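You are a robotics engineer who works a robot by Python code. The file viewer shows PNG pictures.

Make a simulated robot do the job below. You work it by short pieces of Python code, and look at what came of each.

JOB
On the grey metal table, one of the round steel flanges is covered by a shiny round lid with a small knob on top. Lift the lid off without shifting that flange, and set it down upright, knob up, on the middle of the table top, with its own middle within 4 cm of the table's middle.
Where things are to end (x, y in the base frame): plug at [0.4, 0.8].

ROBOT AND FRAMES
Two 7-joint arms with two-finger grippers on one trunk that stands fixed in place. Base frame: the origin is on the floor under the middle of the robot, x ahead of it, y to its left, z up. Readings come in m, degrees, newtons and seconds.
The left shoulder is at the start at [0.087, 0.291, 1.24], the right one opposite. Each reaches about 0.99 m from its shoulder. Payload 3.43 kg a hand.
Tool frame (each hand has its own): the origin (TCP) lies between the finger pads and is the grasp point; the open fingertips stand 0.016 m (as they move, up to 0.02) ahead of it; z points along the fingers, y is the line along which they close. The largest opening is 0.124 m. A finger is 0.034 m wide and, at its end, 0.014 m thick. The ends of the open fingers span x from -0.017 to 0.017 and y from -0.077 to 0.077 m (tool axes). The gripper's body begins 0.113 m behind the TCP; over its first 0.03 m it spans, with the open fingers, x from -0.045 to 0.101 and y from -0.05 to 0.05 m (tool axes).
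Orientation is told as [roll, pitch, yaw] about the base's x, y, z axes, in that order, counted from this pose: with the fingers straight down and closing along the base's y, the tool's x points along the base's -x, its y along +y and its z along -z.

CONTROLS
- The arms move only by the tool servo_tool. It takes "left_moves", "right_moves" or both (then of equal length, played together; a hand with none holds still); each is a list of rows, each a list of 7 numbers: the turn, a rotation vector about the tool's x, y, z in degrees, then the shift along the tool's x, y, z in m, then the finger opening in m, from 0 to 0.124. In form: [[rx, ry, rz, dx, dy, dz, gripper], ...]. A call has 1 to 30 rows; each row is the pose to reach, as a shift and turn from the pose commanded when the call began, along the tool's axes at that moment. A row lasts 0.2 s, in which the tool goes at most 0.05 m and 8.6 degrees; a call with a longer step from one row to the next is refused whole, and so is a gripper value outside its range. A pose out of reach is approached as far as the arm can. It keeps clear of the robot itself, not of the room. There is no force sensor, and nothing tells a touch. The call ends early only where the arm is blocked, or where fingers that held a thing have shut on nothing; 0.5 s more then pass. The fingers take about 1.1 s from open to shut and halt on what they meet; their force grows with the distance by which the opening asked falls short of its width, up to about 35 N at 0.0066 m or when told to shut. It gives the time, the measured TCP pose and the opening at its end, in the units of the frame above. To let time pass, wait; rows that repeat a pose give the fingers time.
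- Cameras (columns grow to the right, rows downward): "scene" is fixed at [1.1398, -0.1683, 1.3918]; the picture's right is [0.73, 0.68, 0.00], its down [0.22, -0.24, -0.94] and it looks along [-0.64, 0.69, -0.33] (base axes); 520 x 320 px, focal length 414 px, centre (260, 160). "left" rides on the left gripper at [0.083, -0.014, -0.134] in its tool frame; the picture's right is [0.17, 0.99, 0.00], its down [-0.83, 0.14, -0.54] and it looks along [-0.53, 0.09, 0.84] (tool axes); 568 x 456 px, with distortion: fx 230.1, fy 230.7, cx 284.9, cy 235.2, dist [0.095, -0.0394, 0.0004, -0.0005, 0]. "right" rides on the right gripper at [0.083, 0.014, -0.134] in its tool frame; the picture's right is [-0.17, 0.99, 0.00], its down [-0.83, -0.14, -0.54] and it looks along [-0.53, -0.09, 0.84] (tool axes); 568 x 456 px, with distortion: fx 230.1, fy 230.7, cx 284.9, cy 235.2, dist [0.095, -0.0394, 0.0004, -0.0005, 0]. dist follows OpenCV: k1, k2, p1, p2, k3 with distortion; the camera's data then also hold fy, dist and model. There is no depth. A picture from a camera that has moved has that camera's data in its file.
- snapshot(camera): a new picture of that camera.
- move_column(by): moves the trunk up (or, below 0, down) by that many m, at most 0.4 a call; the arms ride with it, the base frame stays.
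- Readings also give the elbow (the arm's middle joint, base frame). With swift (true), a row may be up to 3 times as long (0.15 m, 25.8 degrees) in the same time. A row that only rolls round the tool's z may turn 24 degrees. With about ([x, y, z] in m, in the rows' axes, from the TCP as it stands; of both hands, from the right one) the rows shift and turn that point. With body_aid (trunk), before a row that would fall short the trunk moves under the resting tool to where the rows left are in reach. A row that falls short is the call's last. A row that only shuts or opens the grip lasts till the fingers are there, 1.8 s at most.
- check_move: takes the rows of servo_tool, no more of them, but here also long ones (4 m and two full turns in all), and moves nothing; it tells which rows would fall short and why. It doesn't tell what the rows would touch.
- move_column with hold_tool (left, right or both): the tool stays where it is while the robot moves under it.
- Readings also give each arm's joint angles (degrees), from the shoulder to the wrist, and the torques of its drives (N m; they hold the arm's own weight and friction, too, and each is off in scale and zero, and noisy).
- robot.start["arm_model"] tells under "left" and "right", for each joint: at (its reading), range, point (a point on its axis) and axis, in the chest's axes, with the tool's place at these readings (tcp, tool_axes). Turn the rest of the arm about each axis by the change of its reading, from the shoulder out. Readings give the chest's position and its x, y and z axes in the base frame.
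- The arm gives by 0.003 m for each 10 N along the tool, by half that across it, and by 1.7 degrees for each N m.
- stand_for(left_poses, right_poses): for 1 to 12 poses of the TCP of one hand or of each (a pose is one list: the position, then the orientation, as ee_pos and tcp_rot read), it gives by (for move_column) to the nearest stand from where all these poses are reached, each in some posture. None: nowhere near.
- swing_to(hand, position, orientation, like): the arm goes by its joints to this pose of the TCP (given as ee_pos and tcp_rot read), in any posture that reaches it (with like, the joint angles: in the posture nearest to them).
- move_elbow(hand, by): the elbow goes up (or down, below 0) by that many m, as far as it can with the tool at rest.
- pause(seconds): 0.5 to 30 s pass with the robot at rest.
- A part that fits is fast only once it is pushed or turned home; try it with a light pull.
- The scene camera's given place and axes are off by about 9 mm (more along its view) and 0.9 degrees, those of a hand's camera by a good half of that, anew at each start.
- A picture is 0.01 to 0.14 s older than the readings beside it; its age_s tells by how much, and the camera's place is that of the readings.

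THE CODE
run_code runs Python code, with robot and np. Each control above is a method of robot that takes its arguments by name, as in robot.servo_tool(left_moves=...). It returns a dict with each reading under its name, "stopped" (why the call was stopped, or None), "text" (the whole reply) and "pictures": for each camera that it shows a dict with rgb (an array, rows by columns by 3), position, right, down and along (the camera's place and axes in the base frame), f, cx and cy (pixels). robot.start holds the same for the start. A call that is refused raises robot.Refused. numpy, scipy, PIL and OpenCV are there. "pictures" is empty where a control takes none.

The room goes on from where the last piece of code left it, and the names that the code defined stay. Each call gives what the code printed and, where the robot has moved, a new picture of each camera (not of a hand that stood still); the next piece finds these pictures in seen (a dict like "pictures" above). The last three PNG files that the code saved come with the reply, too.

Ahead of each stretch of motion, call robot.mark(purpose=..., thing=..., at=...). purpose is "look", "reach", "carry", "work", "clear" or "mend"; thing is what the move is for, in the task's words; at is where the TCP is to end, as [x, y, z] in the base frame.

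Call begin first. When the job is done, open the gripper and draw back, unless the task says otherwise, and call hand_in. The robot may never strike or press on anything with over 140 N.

Request:
begin()

```text
The code runs in /workdir/runs/start0.
clock: 0.0
left_ee_pos: [0.3626, 0.4992, 1.1042]
left_tcp_rot: [0.0, -0.1, 0.1]
left_opening: 0.1241
left_joint angles: [35.6, 121.4, 9.1, 129.9, -78.5, 32.3, 134.5]
left_joint torques: [6.32, 21.46, 8.62, -5.49, 0.04, -0.06, -0.13]
left_elbow: [0.1026, 0.617, 1.4453]
right_ee_pos: [0.4264, 0.0749, 1.1707]
right_tcp_rot: [0.0, 0.0, 0.1]
right_opening: 0.1238
right_joint angles: [160.8, -7.3, -90.4, 90.0, -83.6, 39.2, -170.7]
right_joint torques: [17.83, 7.92, 7.88, -4.73, 0.02, -0.09, 0.08]
right_elbow: [0.3757, -0.2116, 1.4813]
trunk travel left (down, up): [-0.395, 0.195]
chest position: [0.07, 0.0002, 1.2492]
chest axes: [[0.8563, 0.0, -0.5164], [0.0, 1.0, 0.0], [0.5164, 0.0, 0.8563]]
at 0 s; pictures: scene, right, left
```

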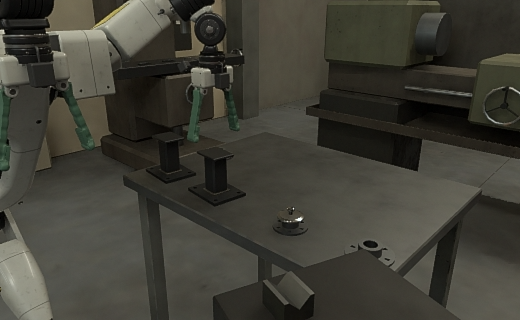

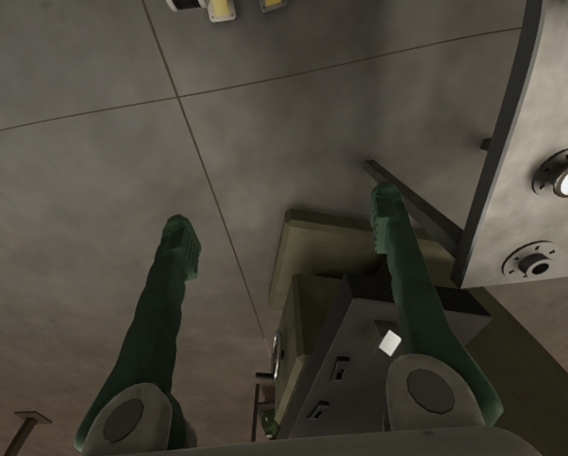

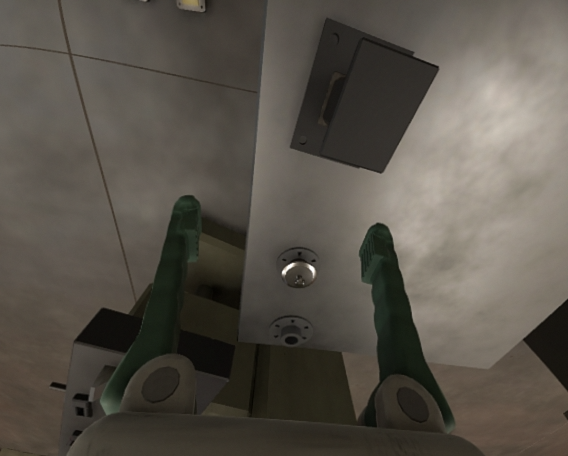

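```python
from PIL import Image
import cv2
S=robot.start
print(S.keys())
for k,p in S['pictures'].items():
    print(k,{a:b for a,b in p.items() if a!='rgb'})
print(S['arm_model'])
def sv(p,name,box=None,s=3):
    im=Image.fromarray(np.asarray(p['rgb']).astype(np.uint8))
    if box: im=im.crop(box)
    im=im.resize((im.width*s,im.height*s),Image.BICUBIC); im.save(name)
sv(S['pictures']['scene'],'a.png',None,3)
sv(S['pictures']['left'],'b.png',None,2)
sv(S['pictures']['right'],'c.png',None,2)
```

```text
dict_keys(['stopped', 'text', 'clock', 'left_ee_pos', 'left_tcp_rot', 'left_opening', 'left_joint angles', 'left_joint torques', 'left_elbow', 'right_ee_pos', 'right_tcp_rot', 'right_opening', 'right_joint angles', 'right_joint torques', 'right_elbow', 'trunk travel left (down, up)', 'chest position', 'chest axes', 'pictures', 'arm_model'])
scene {'position': array([ 1.1398, -0.1683,  1.3918]), 'right': array([0.7332, 0.68  , 0.    ]), 'down': array([ 0.2248, -0.2424, -0.9438]), 'along': array([-0.6418,  0.692 , -0.3306]), 'f': 413.9, 'cx': 260.0, 'cy': 160.0, 'age_s': 0.097}
right {'position': array([0.3422, 0.0887, 1.3049]), 'right': array([1.656e-01, 9.862e-01, 9.000e-04]), 'down': array([ 0.8294, -0.1398,  0.5409]), 'along': array([ 0.5335, -0.0889, -0.8411]), 'f': 230.1, 'cx': 284.9, 'cy': 235.2, 'fy': 230.7, 'dist': array([ 0.095 , -0.0394,  0.0004, -0.0005,  0.    ]), 'model': 'radial', 'age_s': 0.114}
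left {'position': array([0.2802, 0.4852, 1.2372]), 'right': array([-1.654e-01,  9.862e-01, -5.000e-04]), 'down': array([0.8303, 0.1396, 0.5396]), 'along': array([ 0.5322,  0.0888, -0.8419]), 'f': 230.1, 'cx': 284.9, 'cy': 235.2, 'fy': 230.7, 'dist': array([ 0.095 , -0.0394,  0.0004, -0.0005,  0.    ]), 'model': 'radial', 'age_s': 0.091}
{'left': {'at': [35.6, 121.35, 9.14, 129.85, -78.46, 32.31, 134.52], 'range': [[-66.0, 170.0], [-23.0, 147.0], [-147.0, 147.0], [2.0, 144.0], [-84.0, 84.0], [-115.0, 115.0], [-172.0, 172.0]], 'point': [[0.02, 0.2161, 0.0], [0.02, 0.291, 0.0], [-0.015, 0.3896, 0.0488], [-0.0733, 0.6169, 0.1848], [0.1403, 0.4684, 0.2794], [0.2011, 0.499, 0.2368], [0.2295, 0.499, 0.1897]], 'axis': [[0.0, -1.0, 0.0], [0.8132, 0.0, 0.5821], [0.3029, -0.854, -0.4231], [0.6199, 0.5137, -0.5931], [-0.2313, -0.6026, -0.7638], [-0.6105, 0.7012, -0.3683], [-0.5165, 0.0, 0.8563]], 'slides': [False, False, False, False, False, False, False], 'tcp': [0.3276, 0.499, 0.027], 'tool_axes': [[-0.8563, 0.0001, -0.5165], [0.0001, 1.0, 0.0], [0.5165, 0.0, -0.8563]]}, 'right': {'at': [160.78, -7.27, -90.43, 89.97, -83.65, 39.25, -170.66], 'range': [[-66.0, 170.0], [-23.0, 147.0], [-147.0, 147.0], [2.0, 144.0], [-84.0, 84.0], [-115.0, 115.0], [-172.0, 172.0]], 'point': [[0.02, -0.216, 0.0], [0.02, -0.291, 0.0], [0.0577, -0.2764, 0.1081], [0.1446, -0.2104, 0.3565], [0.1456, 0.0663, 0.3532], [0.2206, 0.0746, 0.3259], [0.2491, 0.0745, 0.2788]], 'axis': [[0.0, -1.0, 0.0], [0.9442, 0.0, -0.3292], [0.3266, 0.1265, 0.9367], [-0.9445, 0.0074, 0.3283], [0.3266, 0.1261, 0.9367], [-0.1388, 0.9867, -0.0844], [0.5174, -0.0005, -0.8558]], 'slides': [False, False, False, False, False, False, False], 'tcp': [0.3474, 0.0744, 0.1163], 'tool_axes': [[-0.8558, -0.0001, -0.5174], [0.0002, 1.0, -0.0005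], [0.5174, -0.0005, -0.8558]]}}
at 0 s; pictures: a.png, b.png, c.png
```

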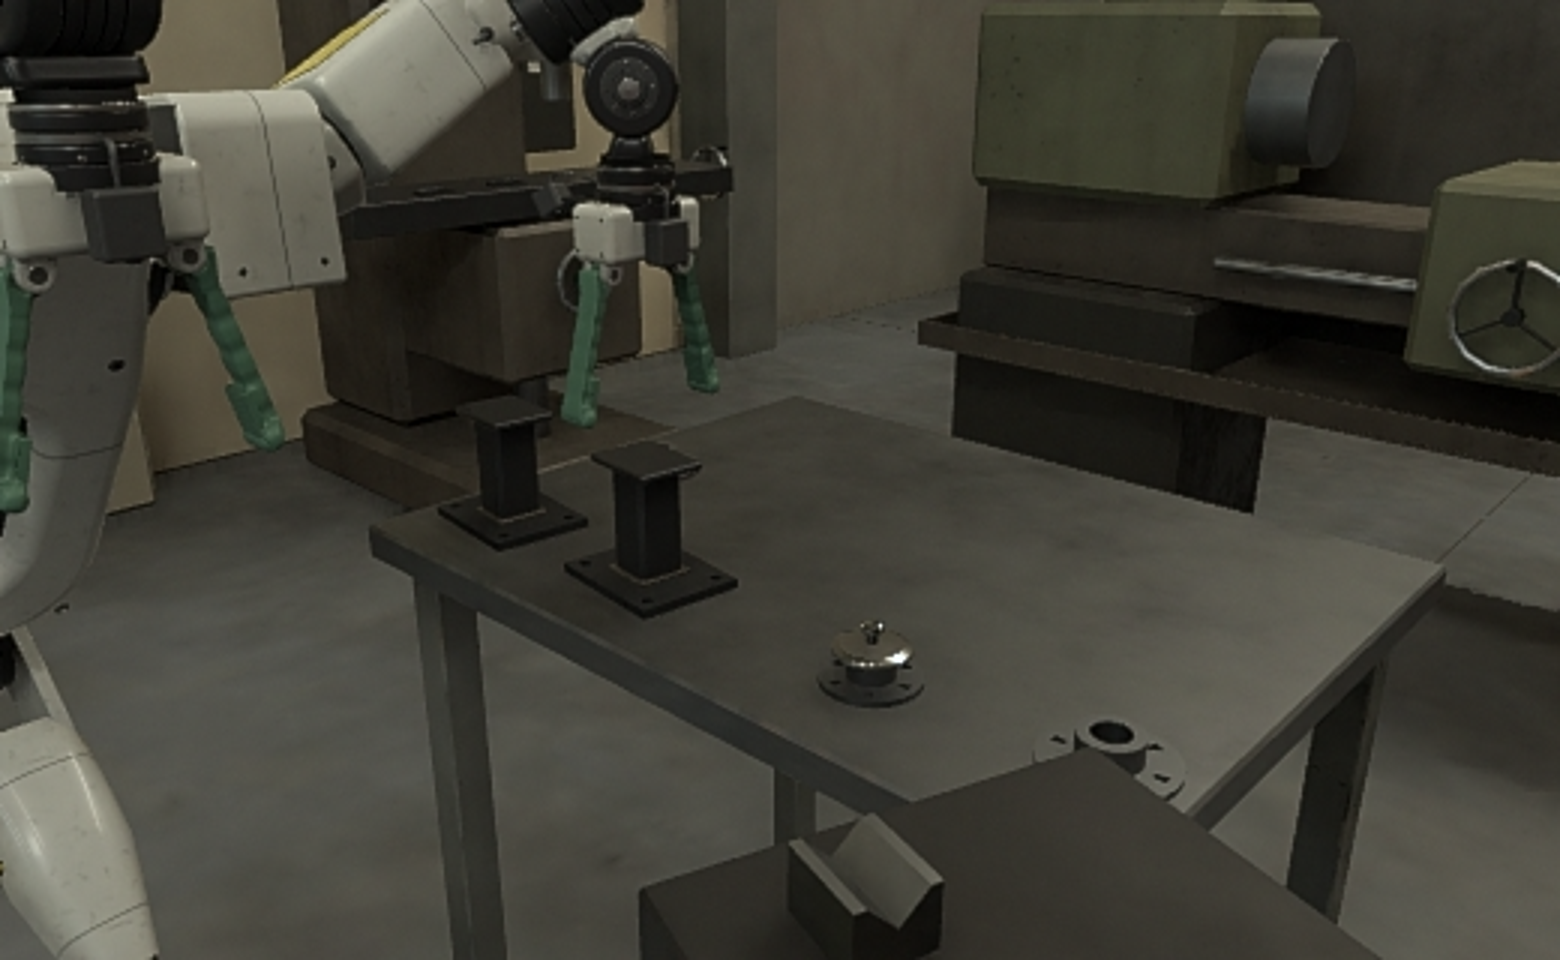

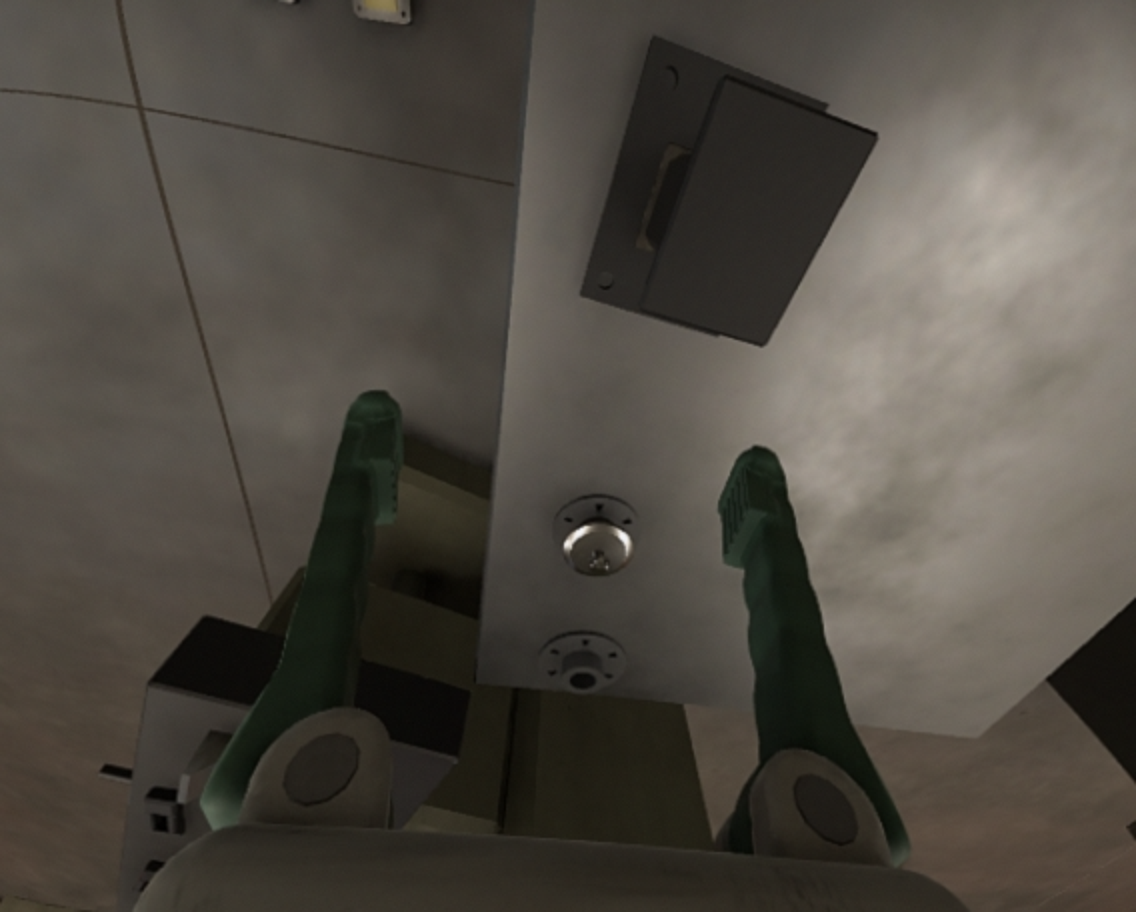

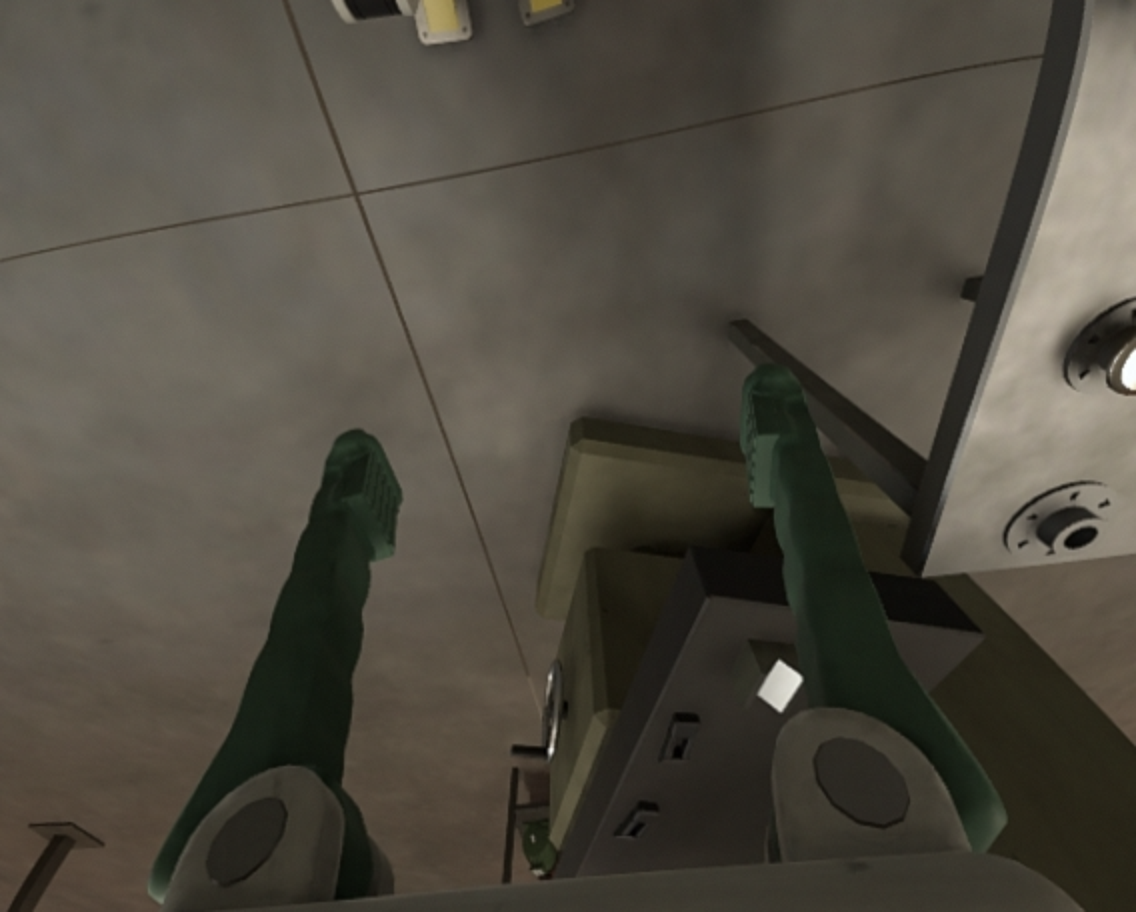

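```python
P=S['pictures']
def ray(p,u,v):
    if 'dist' in p:
        K=np.array([[p['f'],0,p['cx']],[0,p['fy'],p['cy']],[0,0,1.]])
        x,y=cv2.undistortPointsIter(np.array([[[u,v]]],float),K,np.array(p['dist']),None,None,(3,100,1e-9))[0,0]
    else:
        x=(u-p['cx'])/p['f'];y=(v-p['cy'])/p['f']
    d=x*np.array(p['right'])+y*np.array(p['down'])+np.array(p['along'])
    return np.array(p['position']),d/np.linalg.norm(d)
def tri(*rs):
    A=np.zeros((3,3));b=np.zeros(3)
    for o,d in rs:
        M=np.eye(3)-np.outer(d,d);A+=M;b+=M@o
    X=np.linalg.solve(A,b)
    return X.round(4),[round(float(np.linalg.norm(np.cross(X-o,d))),4) for o,d in rs]
def onz(p,u,v,z):
    o,d=ray(p,u,v);return (o+d*(z-o[2])/d[2]).round(4)
def proj(p,X):
    X=np.atleast_2d(X)-p['position']
    x=X@p['right']/(X@p['along']);y=X@p['down']/(X@p['along'])
    if 'dist' in p:
        k1,k2,p1,p2,k3=p['dist'];r2=x*x+y*y;q=1+k1*r2+k2*r2*r2
        x,y=x*q+2*p1*x*y+p2*(r2+2*x*x),y*q+p1*(r2+2*y*y)+2*p2*x*y
    return np.c_[x*p['f']+p['cx'],y*p.get('fy',p['f'])+p['cy']]
sv(P['scene'],'a.png',(260,195,320,245),16)
sv(P['left'],'b.png',(270,240,330,300),16)
sv(P['right'],'c.png',(488,135,568,295),6)
print('knob',tri(ray(P['scene'],291,209),ray(P['left'],299.5,281)))
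print('flange2 top',tri(ray(P['scene'],370.3,244),ray(P['left'],291,340),ray(P['right'],540,268.5)))
print('corner near',tri(ray(P['left'],238,341.5),ray(P['right'],461,287.5)))
print('corner far',tri(ray(P['left'],489,368.5),ray(P['scene'],481,189)))
```

```text
knob (array([0.5641, 0.5612, 0.9365]), [0.0035, 0.0035])
flange2 top (array([0.773 , 0.5812, 0.9081]), [0.0074, 0.0011, 0.0077])
corner near (array([0.851 , 0.4569, 0.8694]), [0.0037, 0.0037])
corner far (array([0.8413, 1.1453, 0.8822]), [0.0072, 0.0072])
at 0 s; pictures: a.png, b.png, c.png
```

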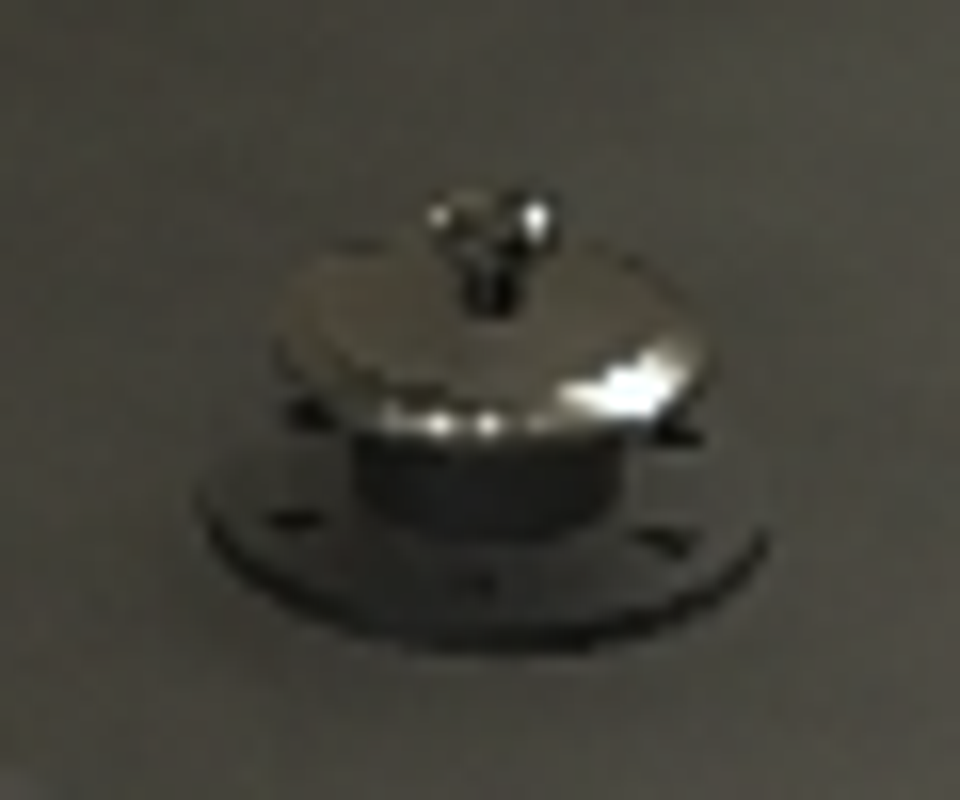

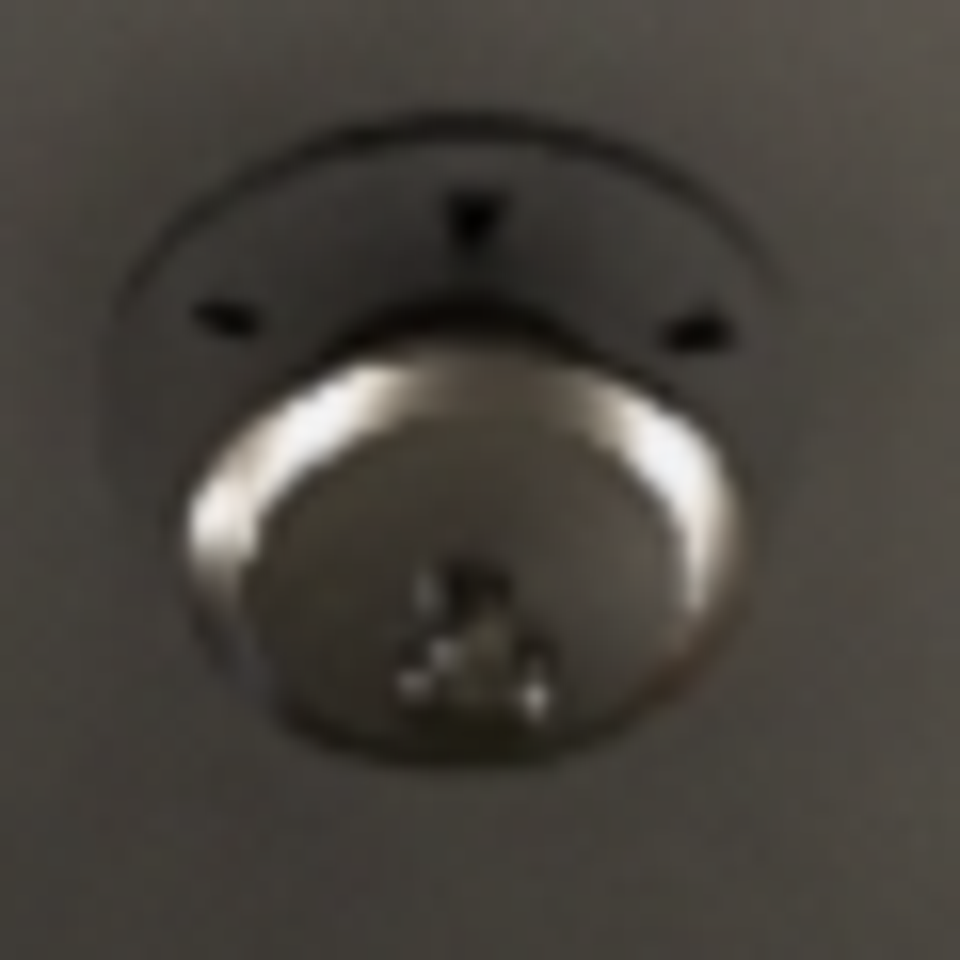

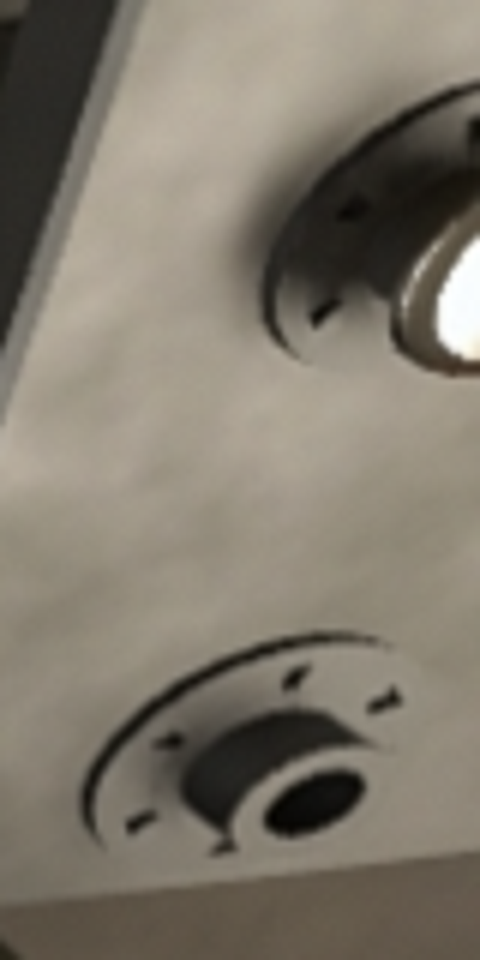

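```python
sc=P['scene'];L=P['left'];R_=P['right']
for z in (0.865,0.875,0.885):
    cs=[onz(sc,u/3-.33,v/3-.33,z) for u,v in [(371,528),(798,396),(1445,568)]]
    print(z,cs,(cs[0]+cs[2])/2, onz(L,238,341.5,z),onz(L,489,368.5,z),onz(L,267,0,z))
# stand top corners
for a,b in [((591,456),(724,77)),((648,441),(877,133)),((702,463),(764,346)),((645,479),(640,309))]:
    print('top',tri(ray(sc,a[0]/3,a[1]/3),ray(L,b[0]/2,b[1]/2)))
for a,b in [((565,566),(654,36)),((645,612),(581,294))]:
    print('base',tri(ray(sc,a[0]/3,a[1]/3),ray(L,b[0]/2,b[1]/2)))
# lid dims
K0=np.array([0.5641,0.5612,0.9365])
for p,w in ((sc,[435/16,130/16,580/16,275/16]),(L,[570/16,160/16,700/16])):
    d=(K0-p['position'])@p['along'];print(d,np.array(w)*d/p['f'])
```

```text
0.865 [array([-0.119 ,  0.4908,  0.865 ]), array([-0.1418,  1.2535,  0.865 ]), array([0.8291, 1.2109, 0.865 ])] [0.35505 0.85085 0.865  ] [0.8647 0.4573 0.865 ] [0.8567 1.1618 0.865 ] [0.2095 0.4528 0.865 ]
0.875 [array([-0.0951,  0.4782,  0.875 ]), array([-0.1175,  1.2265,  0.875 ]), array([0.835 , 1.1847, 0.875 ])] [0.36995 0.83145 0.875  ] [0.849 0.458 0.875] [0.8412 1.1437 0.875 ] [0.2114 0.4537 0.875 ]
0.885 [array([-0.0712,  0.4657,  0.885 ]), array([-0.0932,  1.1995,  0.885 ]), array([0.8409, 1.1585, 0.885 ])] [0.38485 0.8121  0.885  ] [0.8333 0.4588 0.885 ] [0.8257 1.1255 0.885 ] [0.2133 0.4546 0.885 ]
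top (array([0.2467, 0.5326, 1.0234]), [0.0014, 0.0014])
top (array([0.2547, 0.5941, 1.0251]), [0.0013, 0.0013])
top (array([0.3353, 0.5885, 1.0213]), [0.0026, 0.0026])
top (array([0.3274, 0.5261, 1.0205]), [0.0012, 0.0012])
base (array([0.2185, 0.5169, 0.9065]), [0.0027, 0.0027])
base (array([0.3486, 0.504 , 0.903 ]), [0.0004, 0.0004])
1.02482044 [0.06731652 0.02011758 0.08975535 0.04255642]
0.4109997100000001 [0.06363261 0.01786179 0.07814532]
at 0 s; pictures: none, as the robot has not moved
```

```python
from scipy.spatial.transform import Rotation as Rot
R0=np.diag([-1.,1,-1])
def Rm(rpy): return Rot.from_euler('xyz',rpy,degrees=True).as_matrix()@R0
cur={'p':np.array(S['left_ee_pos']),'R':Rm([0,0,0]),'g':0.124}
def row(p,R,g):
    rv=Rot.from_matrix(cur['R'].T@R).as_rotvec(degrees=True)
    return [*map(float,rv),*map(float,cur['R'].T@(np.array(p)-cur['p'])),float(g)]
for yaw in (0,20,-20):
    rows=[row(p,Rm([0,0,yaw]),0.05) for p in ([0.564,0.561,1.01],[0.564,0.561,0.94],[0.564,0.561,1.0],[0.4,0.8,1.0],[0.4,0.8,0.91])]
    print(yaw,robot.check_move(left_moves=rows)['text'])
sv(L,'a.png',(160,185,220,285),9)
sv(L,'b.png',(350,210,410,310),9)
sv(sc,'c.png',(55,80,115,160),11)
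```

```text
0 every row is in reach
20 every row is in reach
-20 every row is in reach
at 0 s; pictures: scene, a.png, b.png, c.png
```

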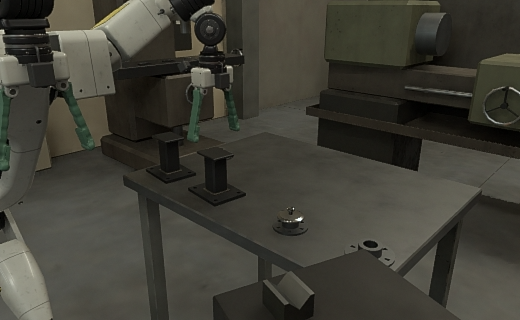

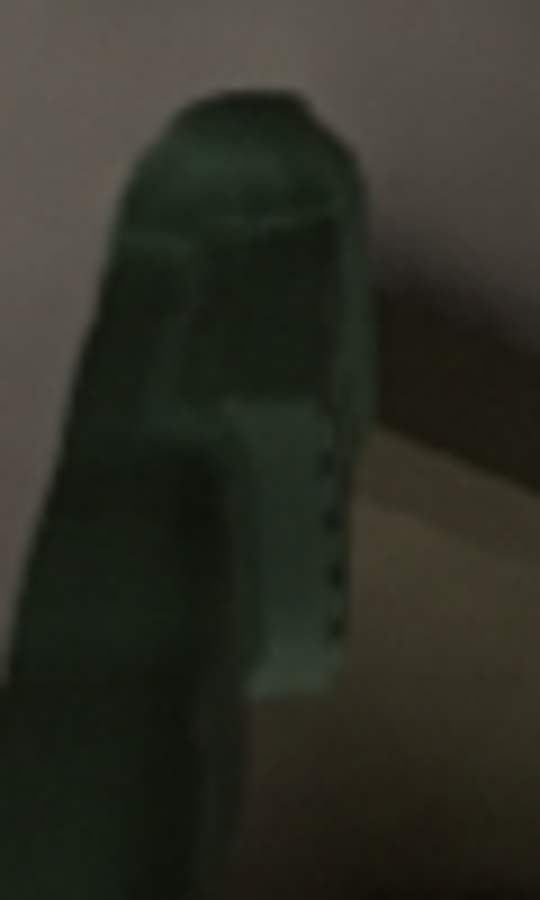

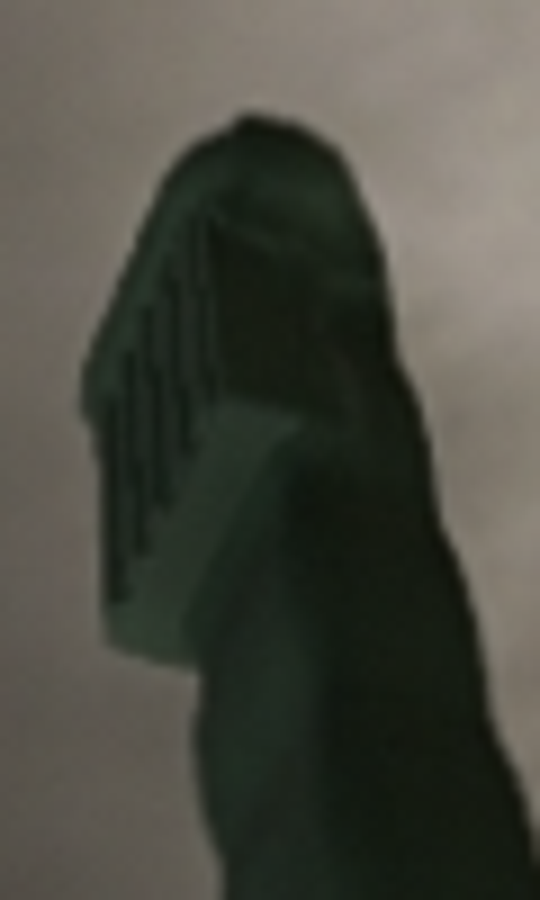

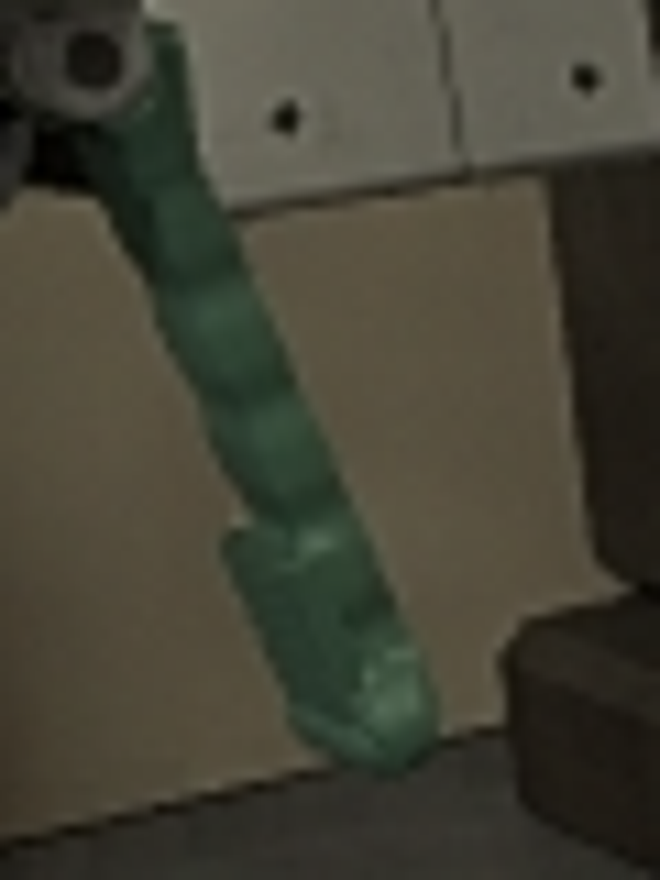

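```python
def play(ps,gs,Rs=None):
    Rs=Rs or [cur['R']]*len(ps)
    r=robot.servo_tool(left_moves=[row(p,R,g) for p,R,g in zip(ps,Rs,gs)])
    cur.update(p=np.array(ps[-1],float),R=Rs[-1],g=gs[-1])
    print({k:r[k] for k in ('stopped','clock','left_ee_pos','left_tcp_rot','left_opening','left_joint angles','left_joint torques')})
    return r
def go(p,g,n):
    t=np.arange(1,n+1)/n;s=t*t*(3-2*t);p=np.array(p,float)
    return play([cur['p']+(p-cur['p'])*a for a in s],[cur['g']+(g-cur['g'])*a for a in s])
robot.mark(purpose='reach',thing='shiny round lid (its knob)',at=[0.564,0.561,0.945])
r1=go([0.564,0.561,0.995],0.05,10)
print(r1['pictures'].keys())
L1=robot.snapshot(camera='left')['pictures']['left'];sc1=robot.snapshot(camera='scene')['pictures']['scene']
sv(L1,'a.png',(215,140,355,280),7);sv(sc1,'b.png',(250,160,330,245),11)
```

```text
{'stopped': None, 'clock': 2.6, 'left_ee_pos': [0.5657, 0.5601, 0.9947], 'left_tcp_rot': [-0.2, -0.1, 0.0], 'left_opening': 0.0494, 'left_joint angles': [-10.4, 135.1, 15.6, 90.3, -54.0, 32.1, 123.9], 'left_joint torques': [16.31, 15.1, 7.4, -6.07, 0.16, -0.11, -0.01]}
dict_keys([])
at 3 s; pictures: scene, left, a.png, b.png
```

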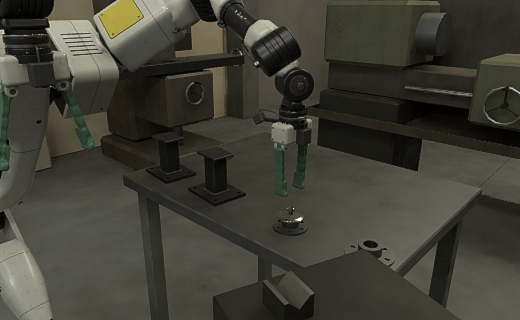

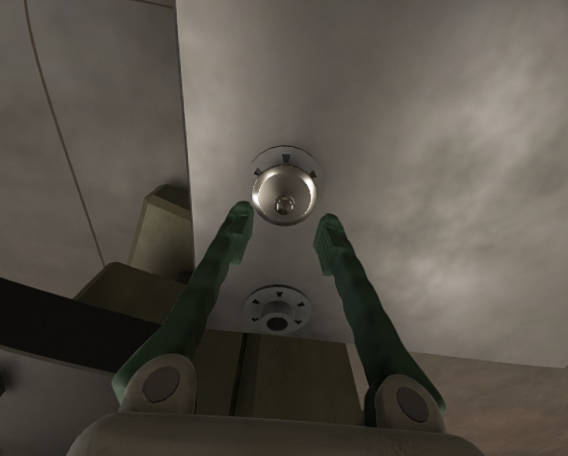

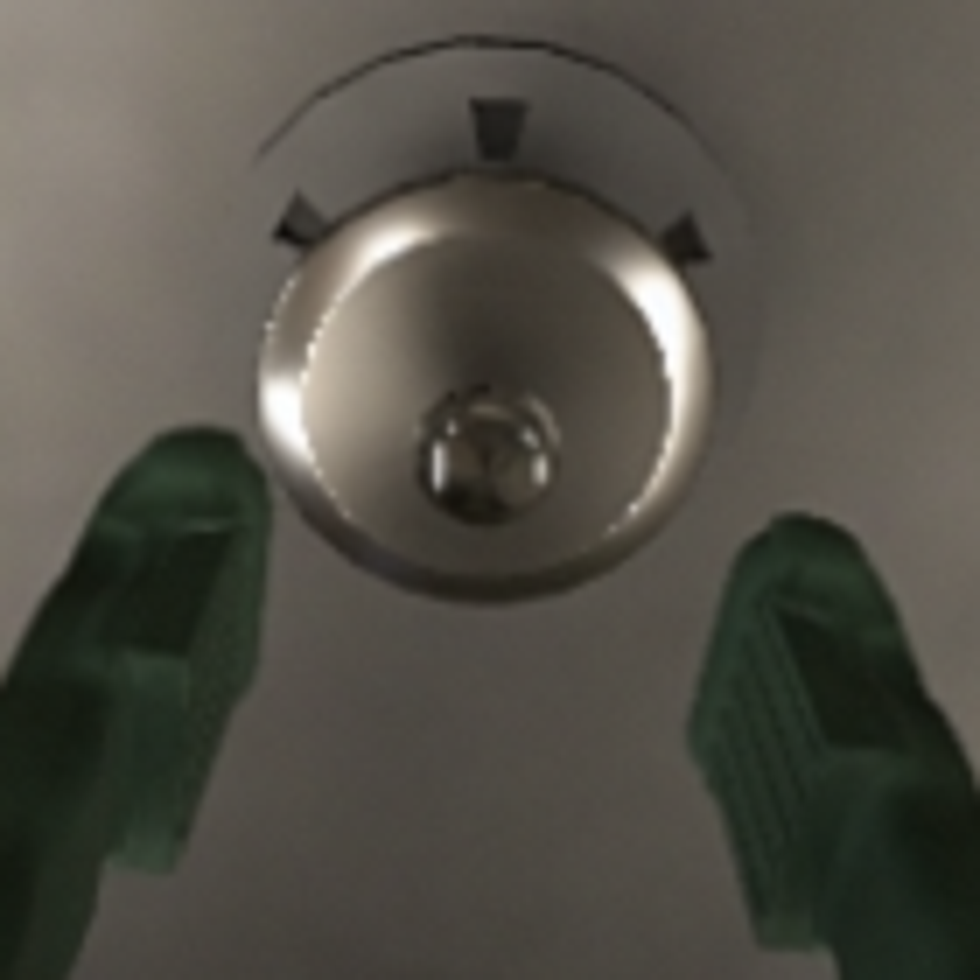

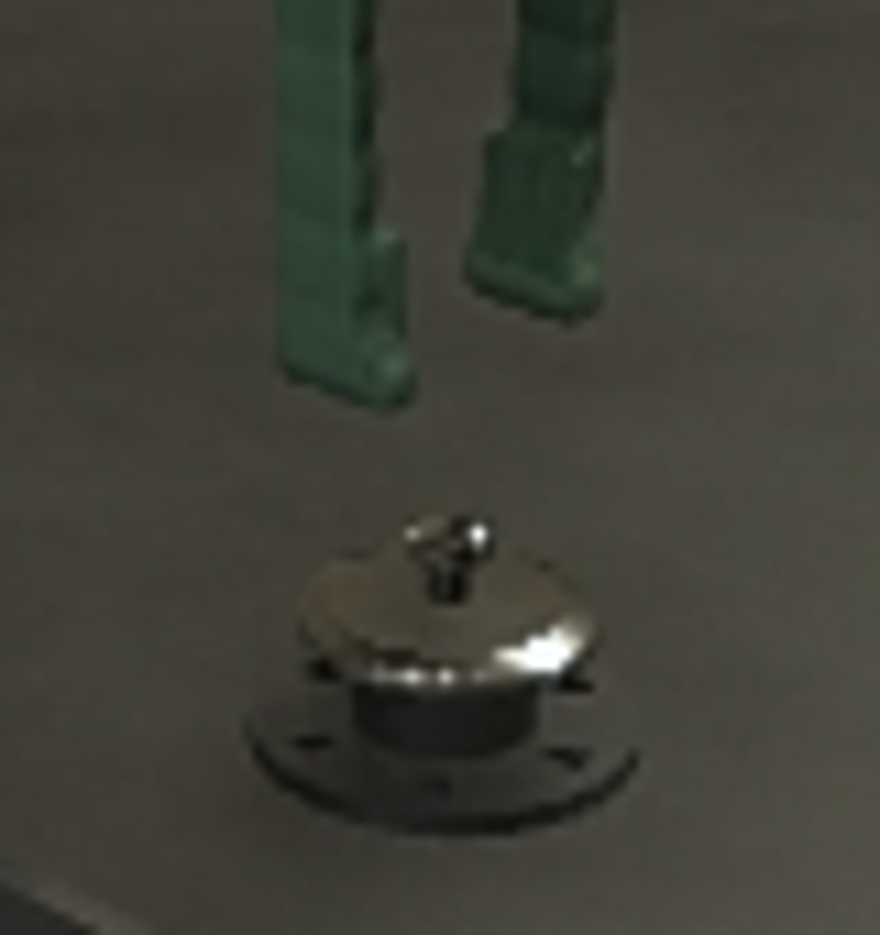

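```python
def px(box,s,u,v): return (box[0]+u/s-.5,box[1]+v/s-.5)
b0=((270,240),16);b1=((215,140),7);bs=((260,195),16);bs1=((250,160),11)
print({a:b for a,b in L1.items() if a!='rgb'})
k0=px(*b0,478,668);k1=px(*b1,489,457);ks=px(*bs,492,230)
print('knob LL',tri(ray(L,*k0),ray(L1,*k1)),'all',tri(ray(L,*k0),ray(L1,*k1),ray(sc,*ks)))
for a,b in [((473,218),(498,127)),((227,318),(302,224)),((700,330),(683,243))]:
    print('hole',tri(ray(L,*px(*b0,*a)),ray(L1,*px(*b1,*b))))
print('fl2',tri(ray(L,290.8,339.8),ray(L1,277,323.5)))
from scipy.optimize import least_squares
rim1=[(258,385),(712,385),(490,603),(490,174),(320,240),(660,250),(330,545),(645,540)]
rim0=[(183,550),(755,570),(470,770),(470,338),(275,715),(260,420),(690,425),(680,705)]
def res(q):
    o=[]
    for p,b,pts in ((L,b0,rim0),(L1,b1,rim1)):
        for a in pts:
            oo,d=ray(p,*px(*b,*a));X=oo+d*(q[2]-oo[2])/d[2]
            o.append(np.hypot(*(X[:2]-q[:2]))-q[3])
    return np.array(o)
f=least_squares(res,[.56,.56,.92,.03]);print(f.x,f.fun.round(4))
T=np.array(r1['left_ee_pos']);RT=Rm(r1['left_tcp_rot'])
pts=np.array([T+RT@np.array([x,y,z]) for x,y,z in [(0.017,-.025,.02),(-0.017,-.025,.02),(0.017,.025,.02),(-0.017,.025,.02),(0,0,0),(0,0,.02),(0,0,.058),(0,-.032,.02),(0,.032,.02)]])
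print(((proj(L1,pts)+.5-b1[0])*7).round())
print(((proj(sc1,pts)+.5-bs1[0])*11).round())
```

```text
{'position': array([0.4815, 0.5473, 1.1279]), 'right': array([-0.1658,  0.9862, -0.0049]), 'down': array([0.831 , 0.1424, 0.5377]), 'along': array([ 0.531 ,  0.0851, -0.8431]), 'f': 230.1, 'cx': 284.9, 'cy': 235.2, 'fy': 230.7, 'dist': array([ 0.095 , -0.0394,  0.0004, -0.0005,  0.    ]), 'model': 'radial', 'age_s': 0.118}
knob LL (array([0.5779, 0.5622, 0.9189]), [0.0003, 0.0003]) all (array([0.5655, 0.56  , 0.9381]), [0.0044, 0.0033, 0.0019])
hole (array([0.5436, 0.5572, 0.8779]), [0.0001, 0.0001])
hole (array([0.5624, 0.5299, 0.8797]), [0.0001, 0.0001])
hole (array([0.5562, 0.5887, 0.8775]), [0.0002, 0.0002])
fl2 (array([0.7945, 0.5861, 0.8925]), [0.0001, 0.0001])
[0.57736714 0.56171039 0.90220056 0.03420352] [ 0.      0.0008 -0.0003  0.0009 -0.0006 -0.0005 -0.0002  0.0013  0.0003
 -0.0009  0.     -0.0002  0.0001 -0.0005  0.0004 -0.0007]
[[270. 390.]
 [243. 671.]
 [750. 466.]
 [676. 732.]
 [486. 672.]
 [487. 572.]
 [488. 428.]
 [190. 528.]
 [773. 615.]]
[[319. 415.]
 [439. 459.]
 [461. 349.]
 [580. 390.]
 [453. 319.]
 [451. 402.]
 [446. 557.]
 [358. 446.]
 [539. 360.]]
at 3 s; pictures: none, as the robot has not moved
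```

```python
def tiles(items,name,r=10,s=12,cols=6):
    ts=[]
    for lab,p,(u,v) in items:
        im=np.asarray(p['rgb']).astype(np.float32)
        M=np.array([[1/s,0,u-r+.5/s],[0,1/s,v-r+.5/s]])
        t=cv2.warpAffine(im,M,(2*r*s,2*r*s),flags=cv2.INTER_CUBIC|cv2.WARP_INVERSE_MAP,borderMode=cv2.BORDER_REPLICATE)
        lo,hi=np.percentile(t,[0.5,99]);t=np.ascontiguousarray(np.clip((t-lo)/(hi-lo)*255,0,255).astype(np.uint8))
        cv2.drawMarker(t,(r*s,r*s),(255,0,0),cv2.MARKER_CROSS,14,1)
        cv2.putText(t,lab,(3,14),0,0.5,(255,255,0),1);cv2.rectangle(t,(0,0),(2*r*s-1,2*r*s-1),(0,0,255))
        ts.append(t)
    while len(ts)%cols: ts.append(np.zeros_like(ts[0]))
    Image.fromarray(np.vstack([np.hstack(ts[i:i+cols]) for i in range(0,len(ts),cols)])).save(name)
cams={'s':sc,'L0':L,'L1':L1,'R':R_}
obs={
'knob':{'s':ks,'L0':k0,'L1':k1},
'fl2':{'s':(370,243.7),'L0':(290.8,339.8),'L1':(277,323.5),'R':(539.9,268.2)},
'cnear':{'L0':(237.6,341.2),'R':(460.3,287.5)},
'cfar':{'L0':(488.5,368.3),'s':(481.3,188.8)},
't1':{'s':(196.5,151.5),'L0':(362,38.5)},
't2':{'s':(215.5,146.5),'L0':(438,66.3)},
't3':{'s':(233.5,153.8),'L0':(381.7,172.6)},
't4':{'s':(214.5,159.2),'L0':(320,154)},
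'b1':{'s':(188,188.2),'L0':(326.7,18)},
'b2':{'s':(214.7,203.3),'L0':(290,147)},
'floor':{'L0':(70.3,53),'R':(177.8,96.3)},
}
tiles([(k+' '+c,cams[c],uv) for k,o in obs.items() for c,uv in o.items()],'a.png')
sv(sc,'b.png',(175,80,255,150),12)
g=lambda p:{'rgb':np.clip(np.asarray(p['rgb']).astype(float)*2,0,255)}
sv(g(sc),'c.png',(265,195,405,275),10)
```

```text
at 3 s; pictures: a.png, b.png, c.png
```

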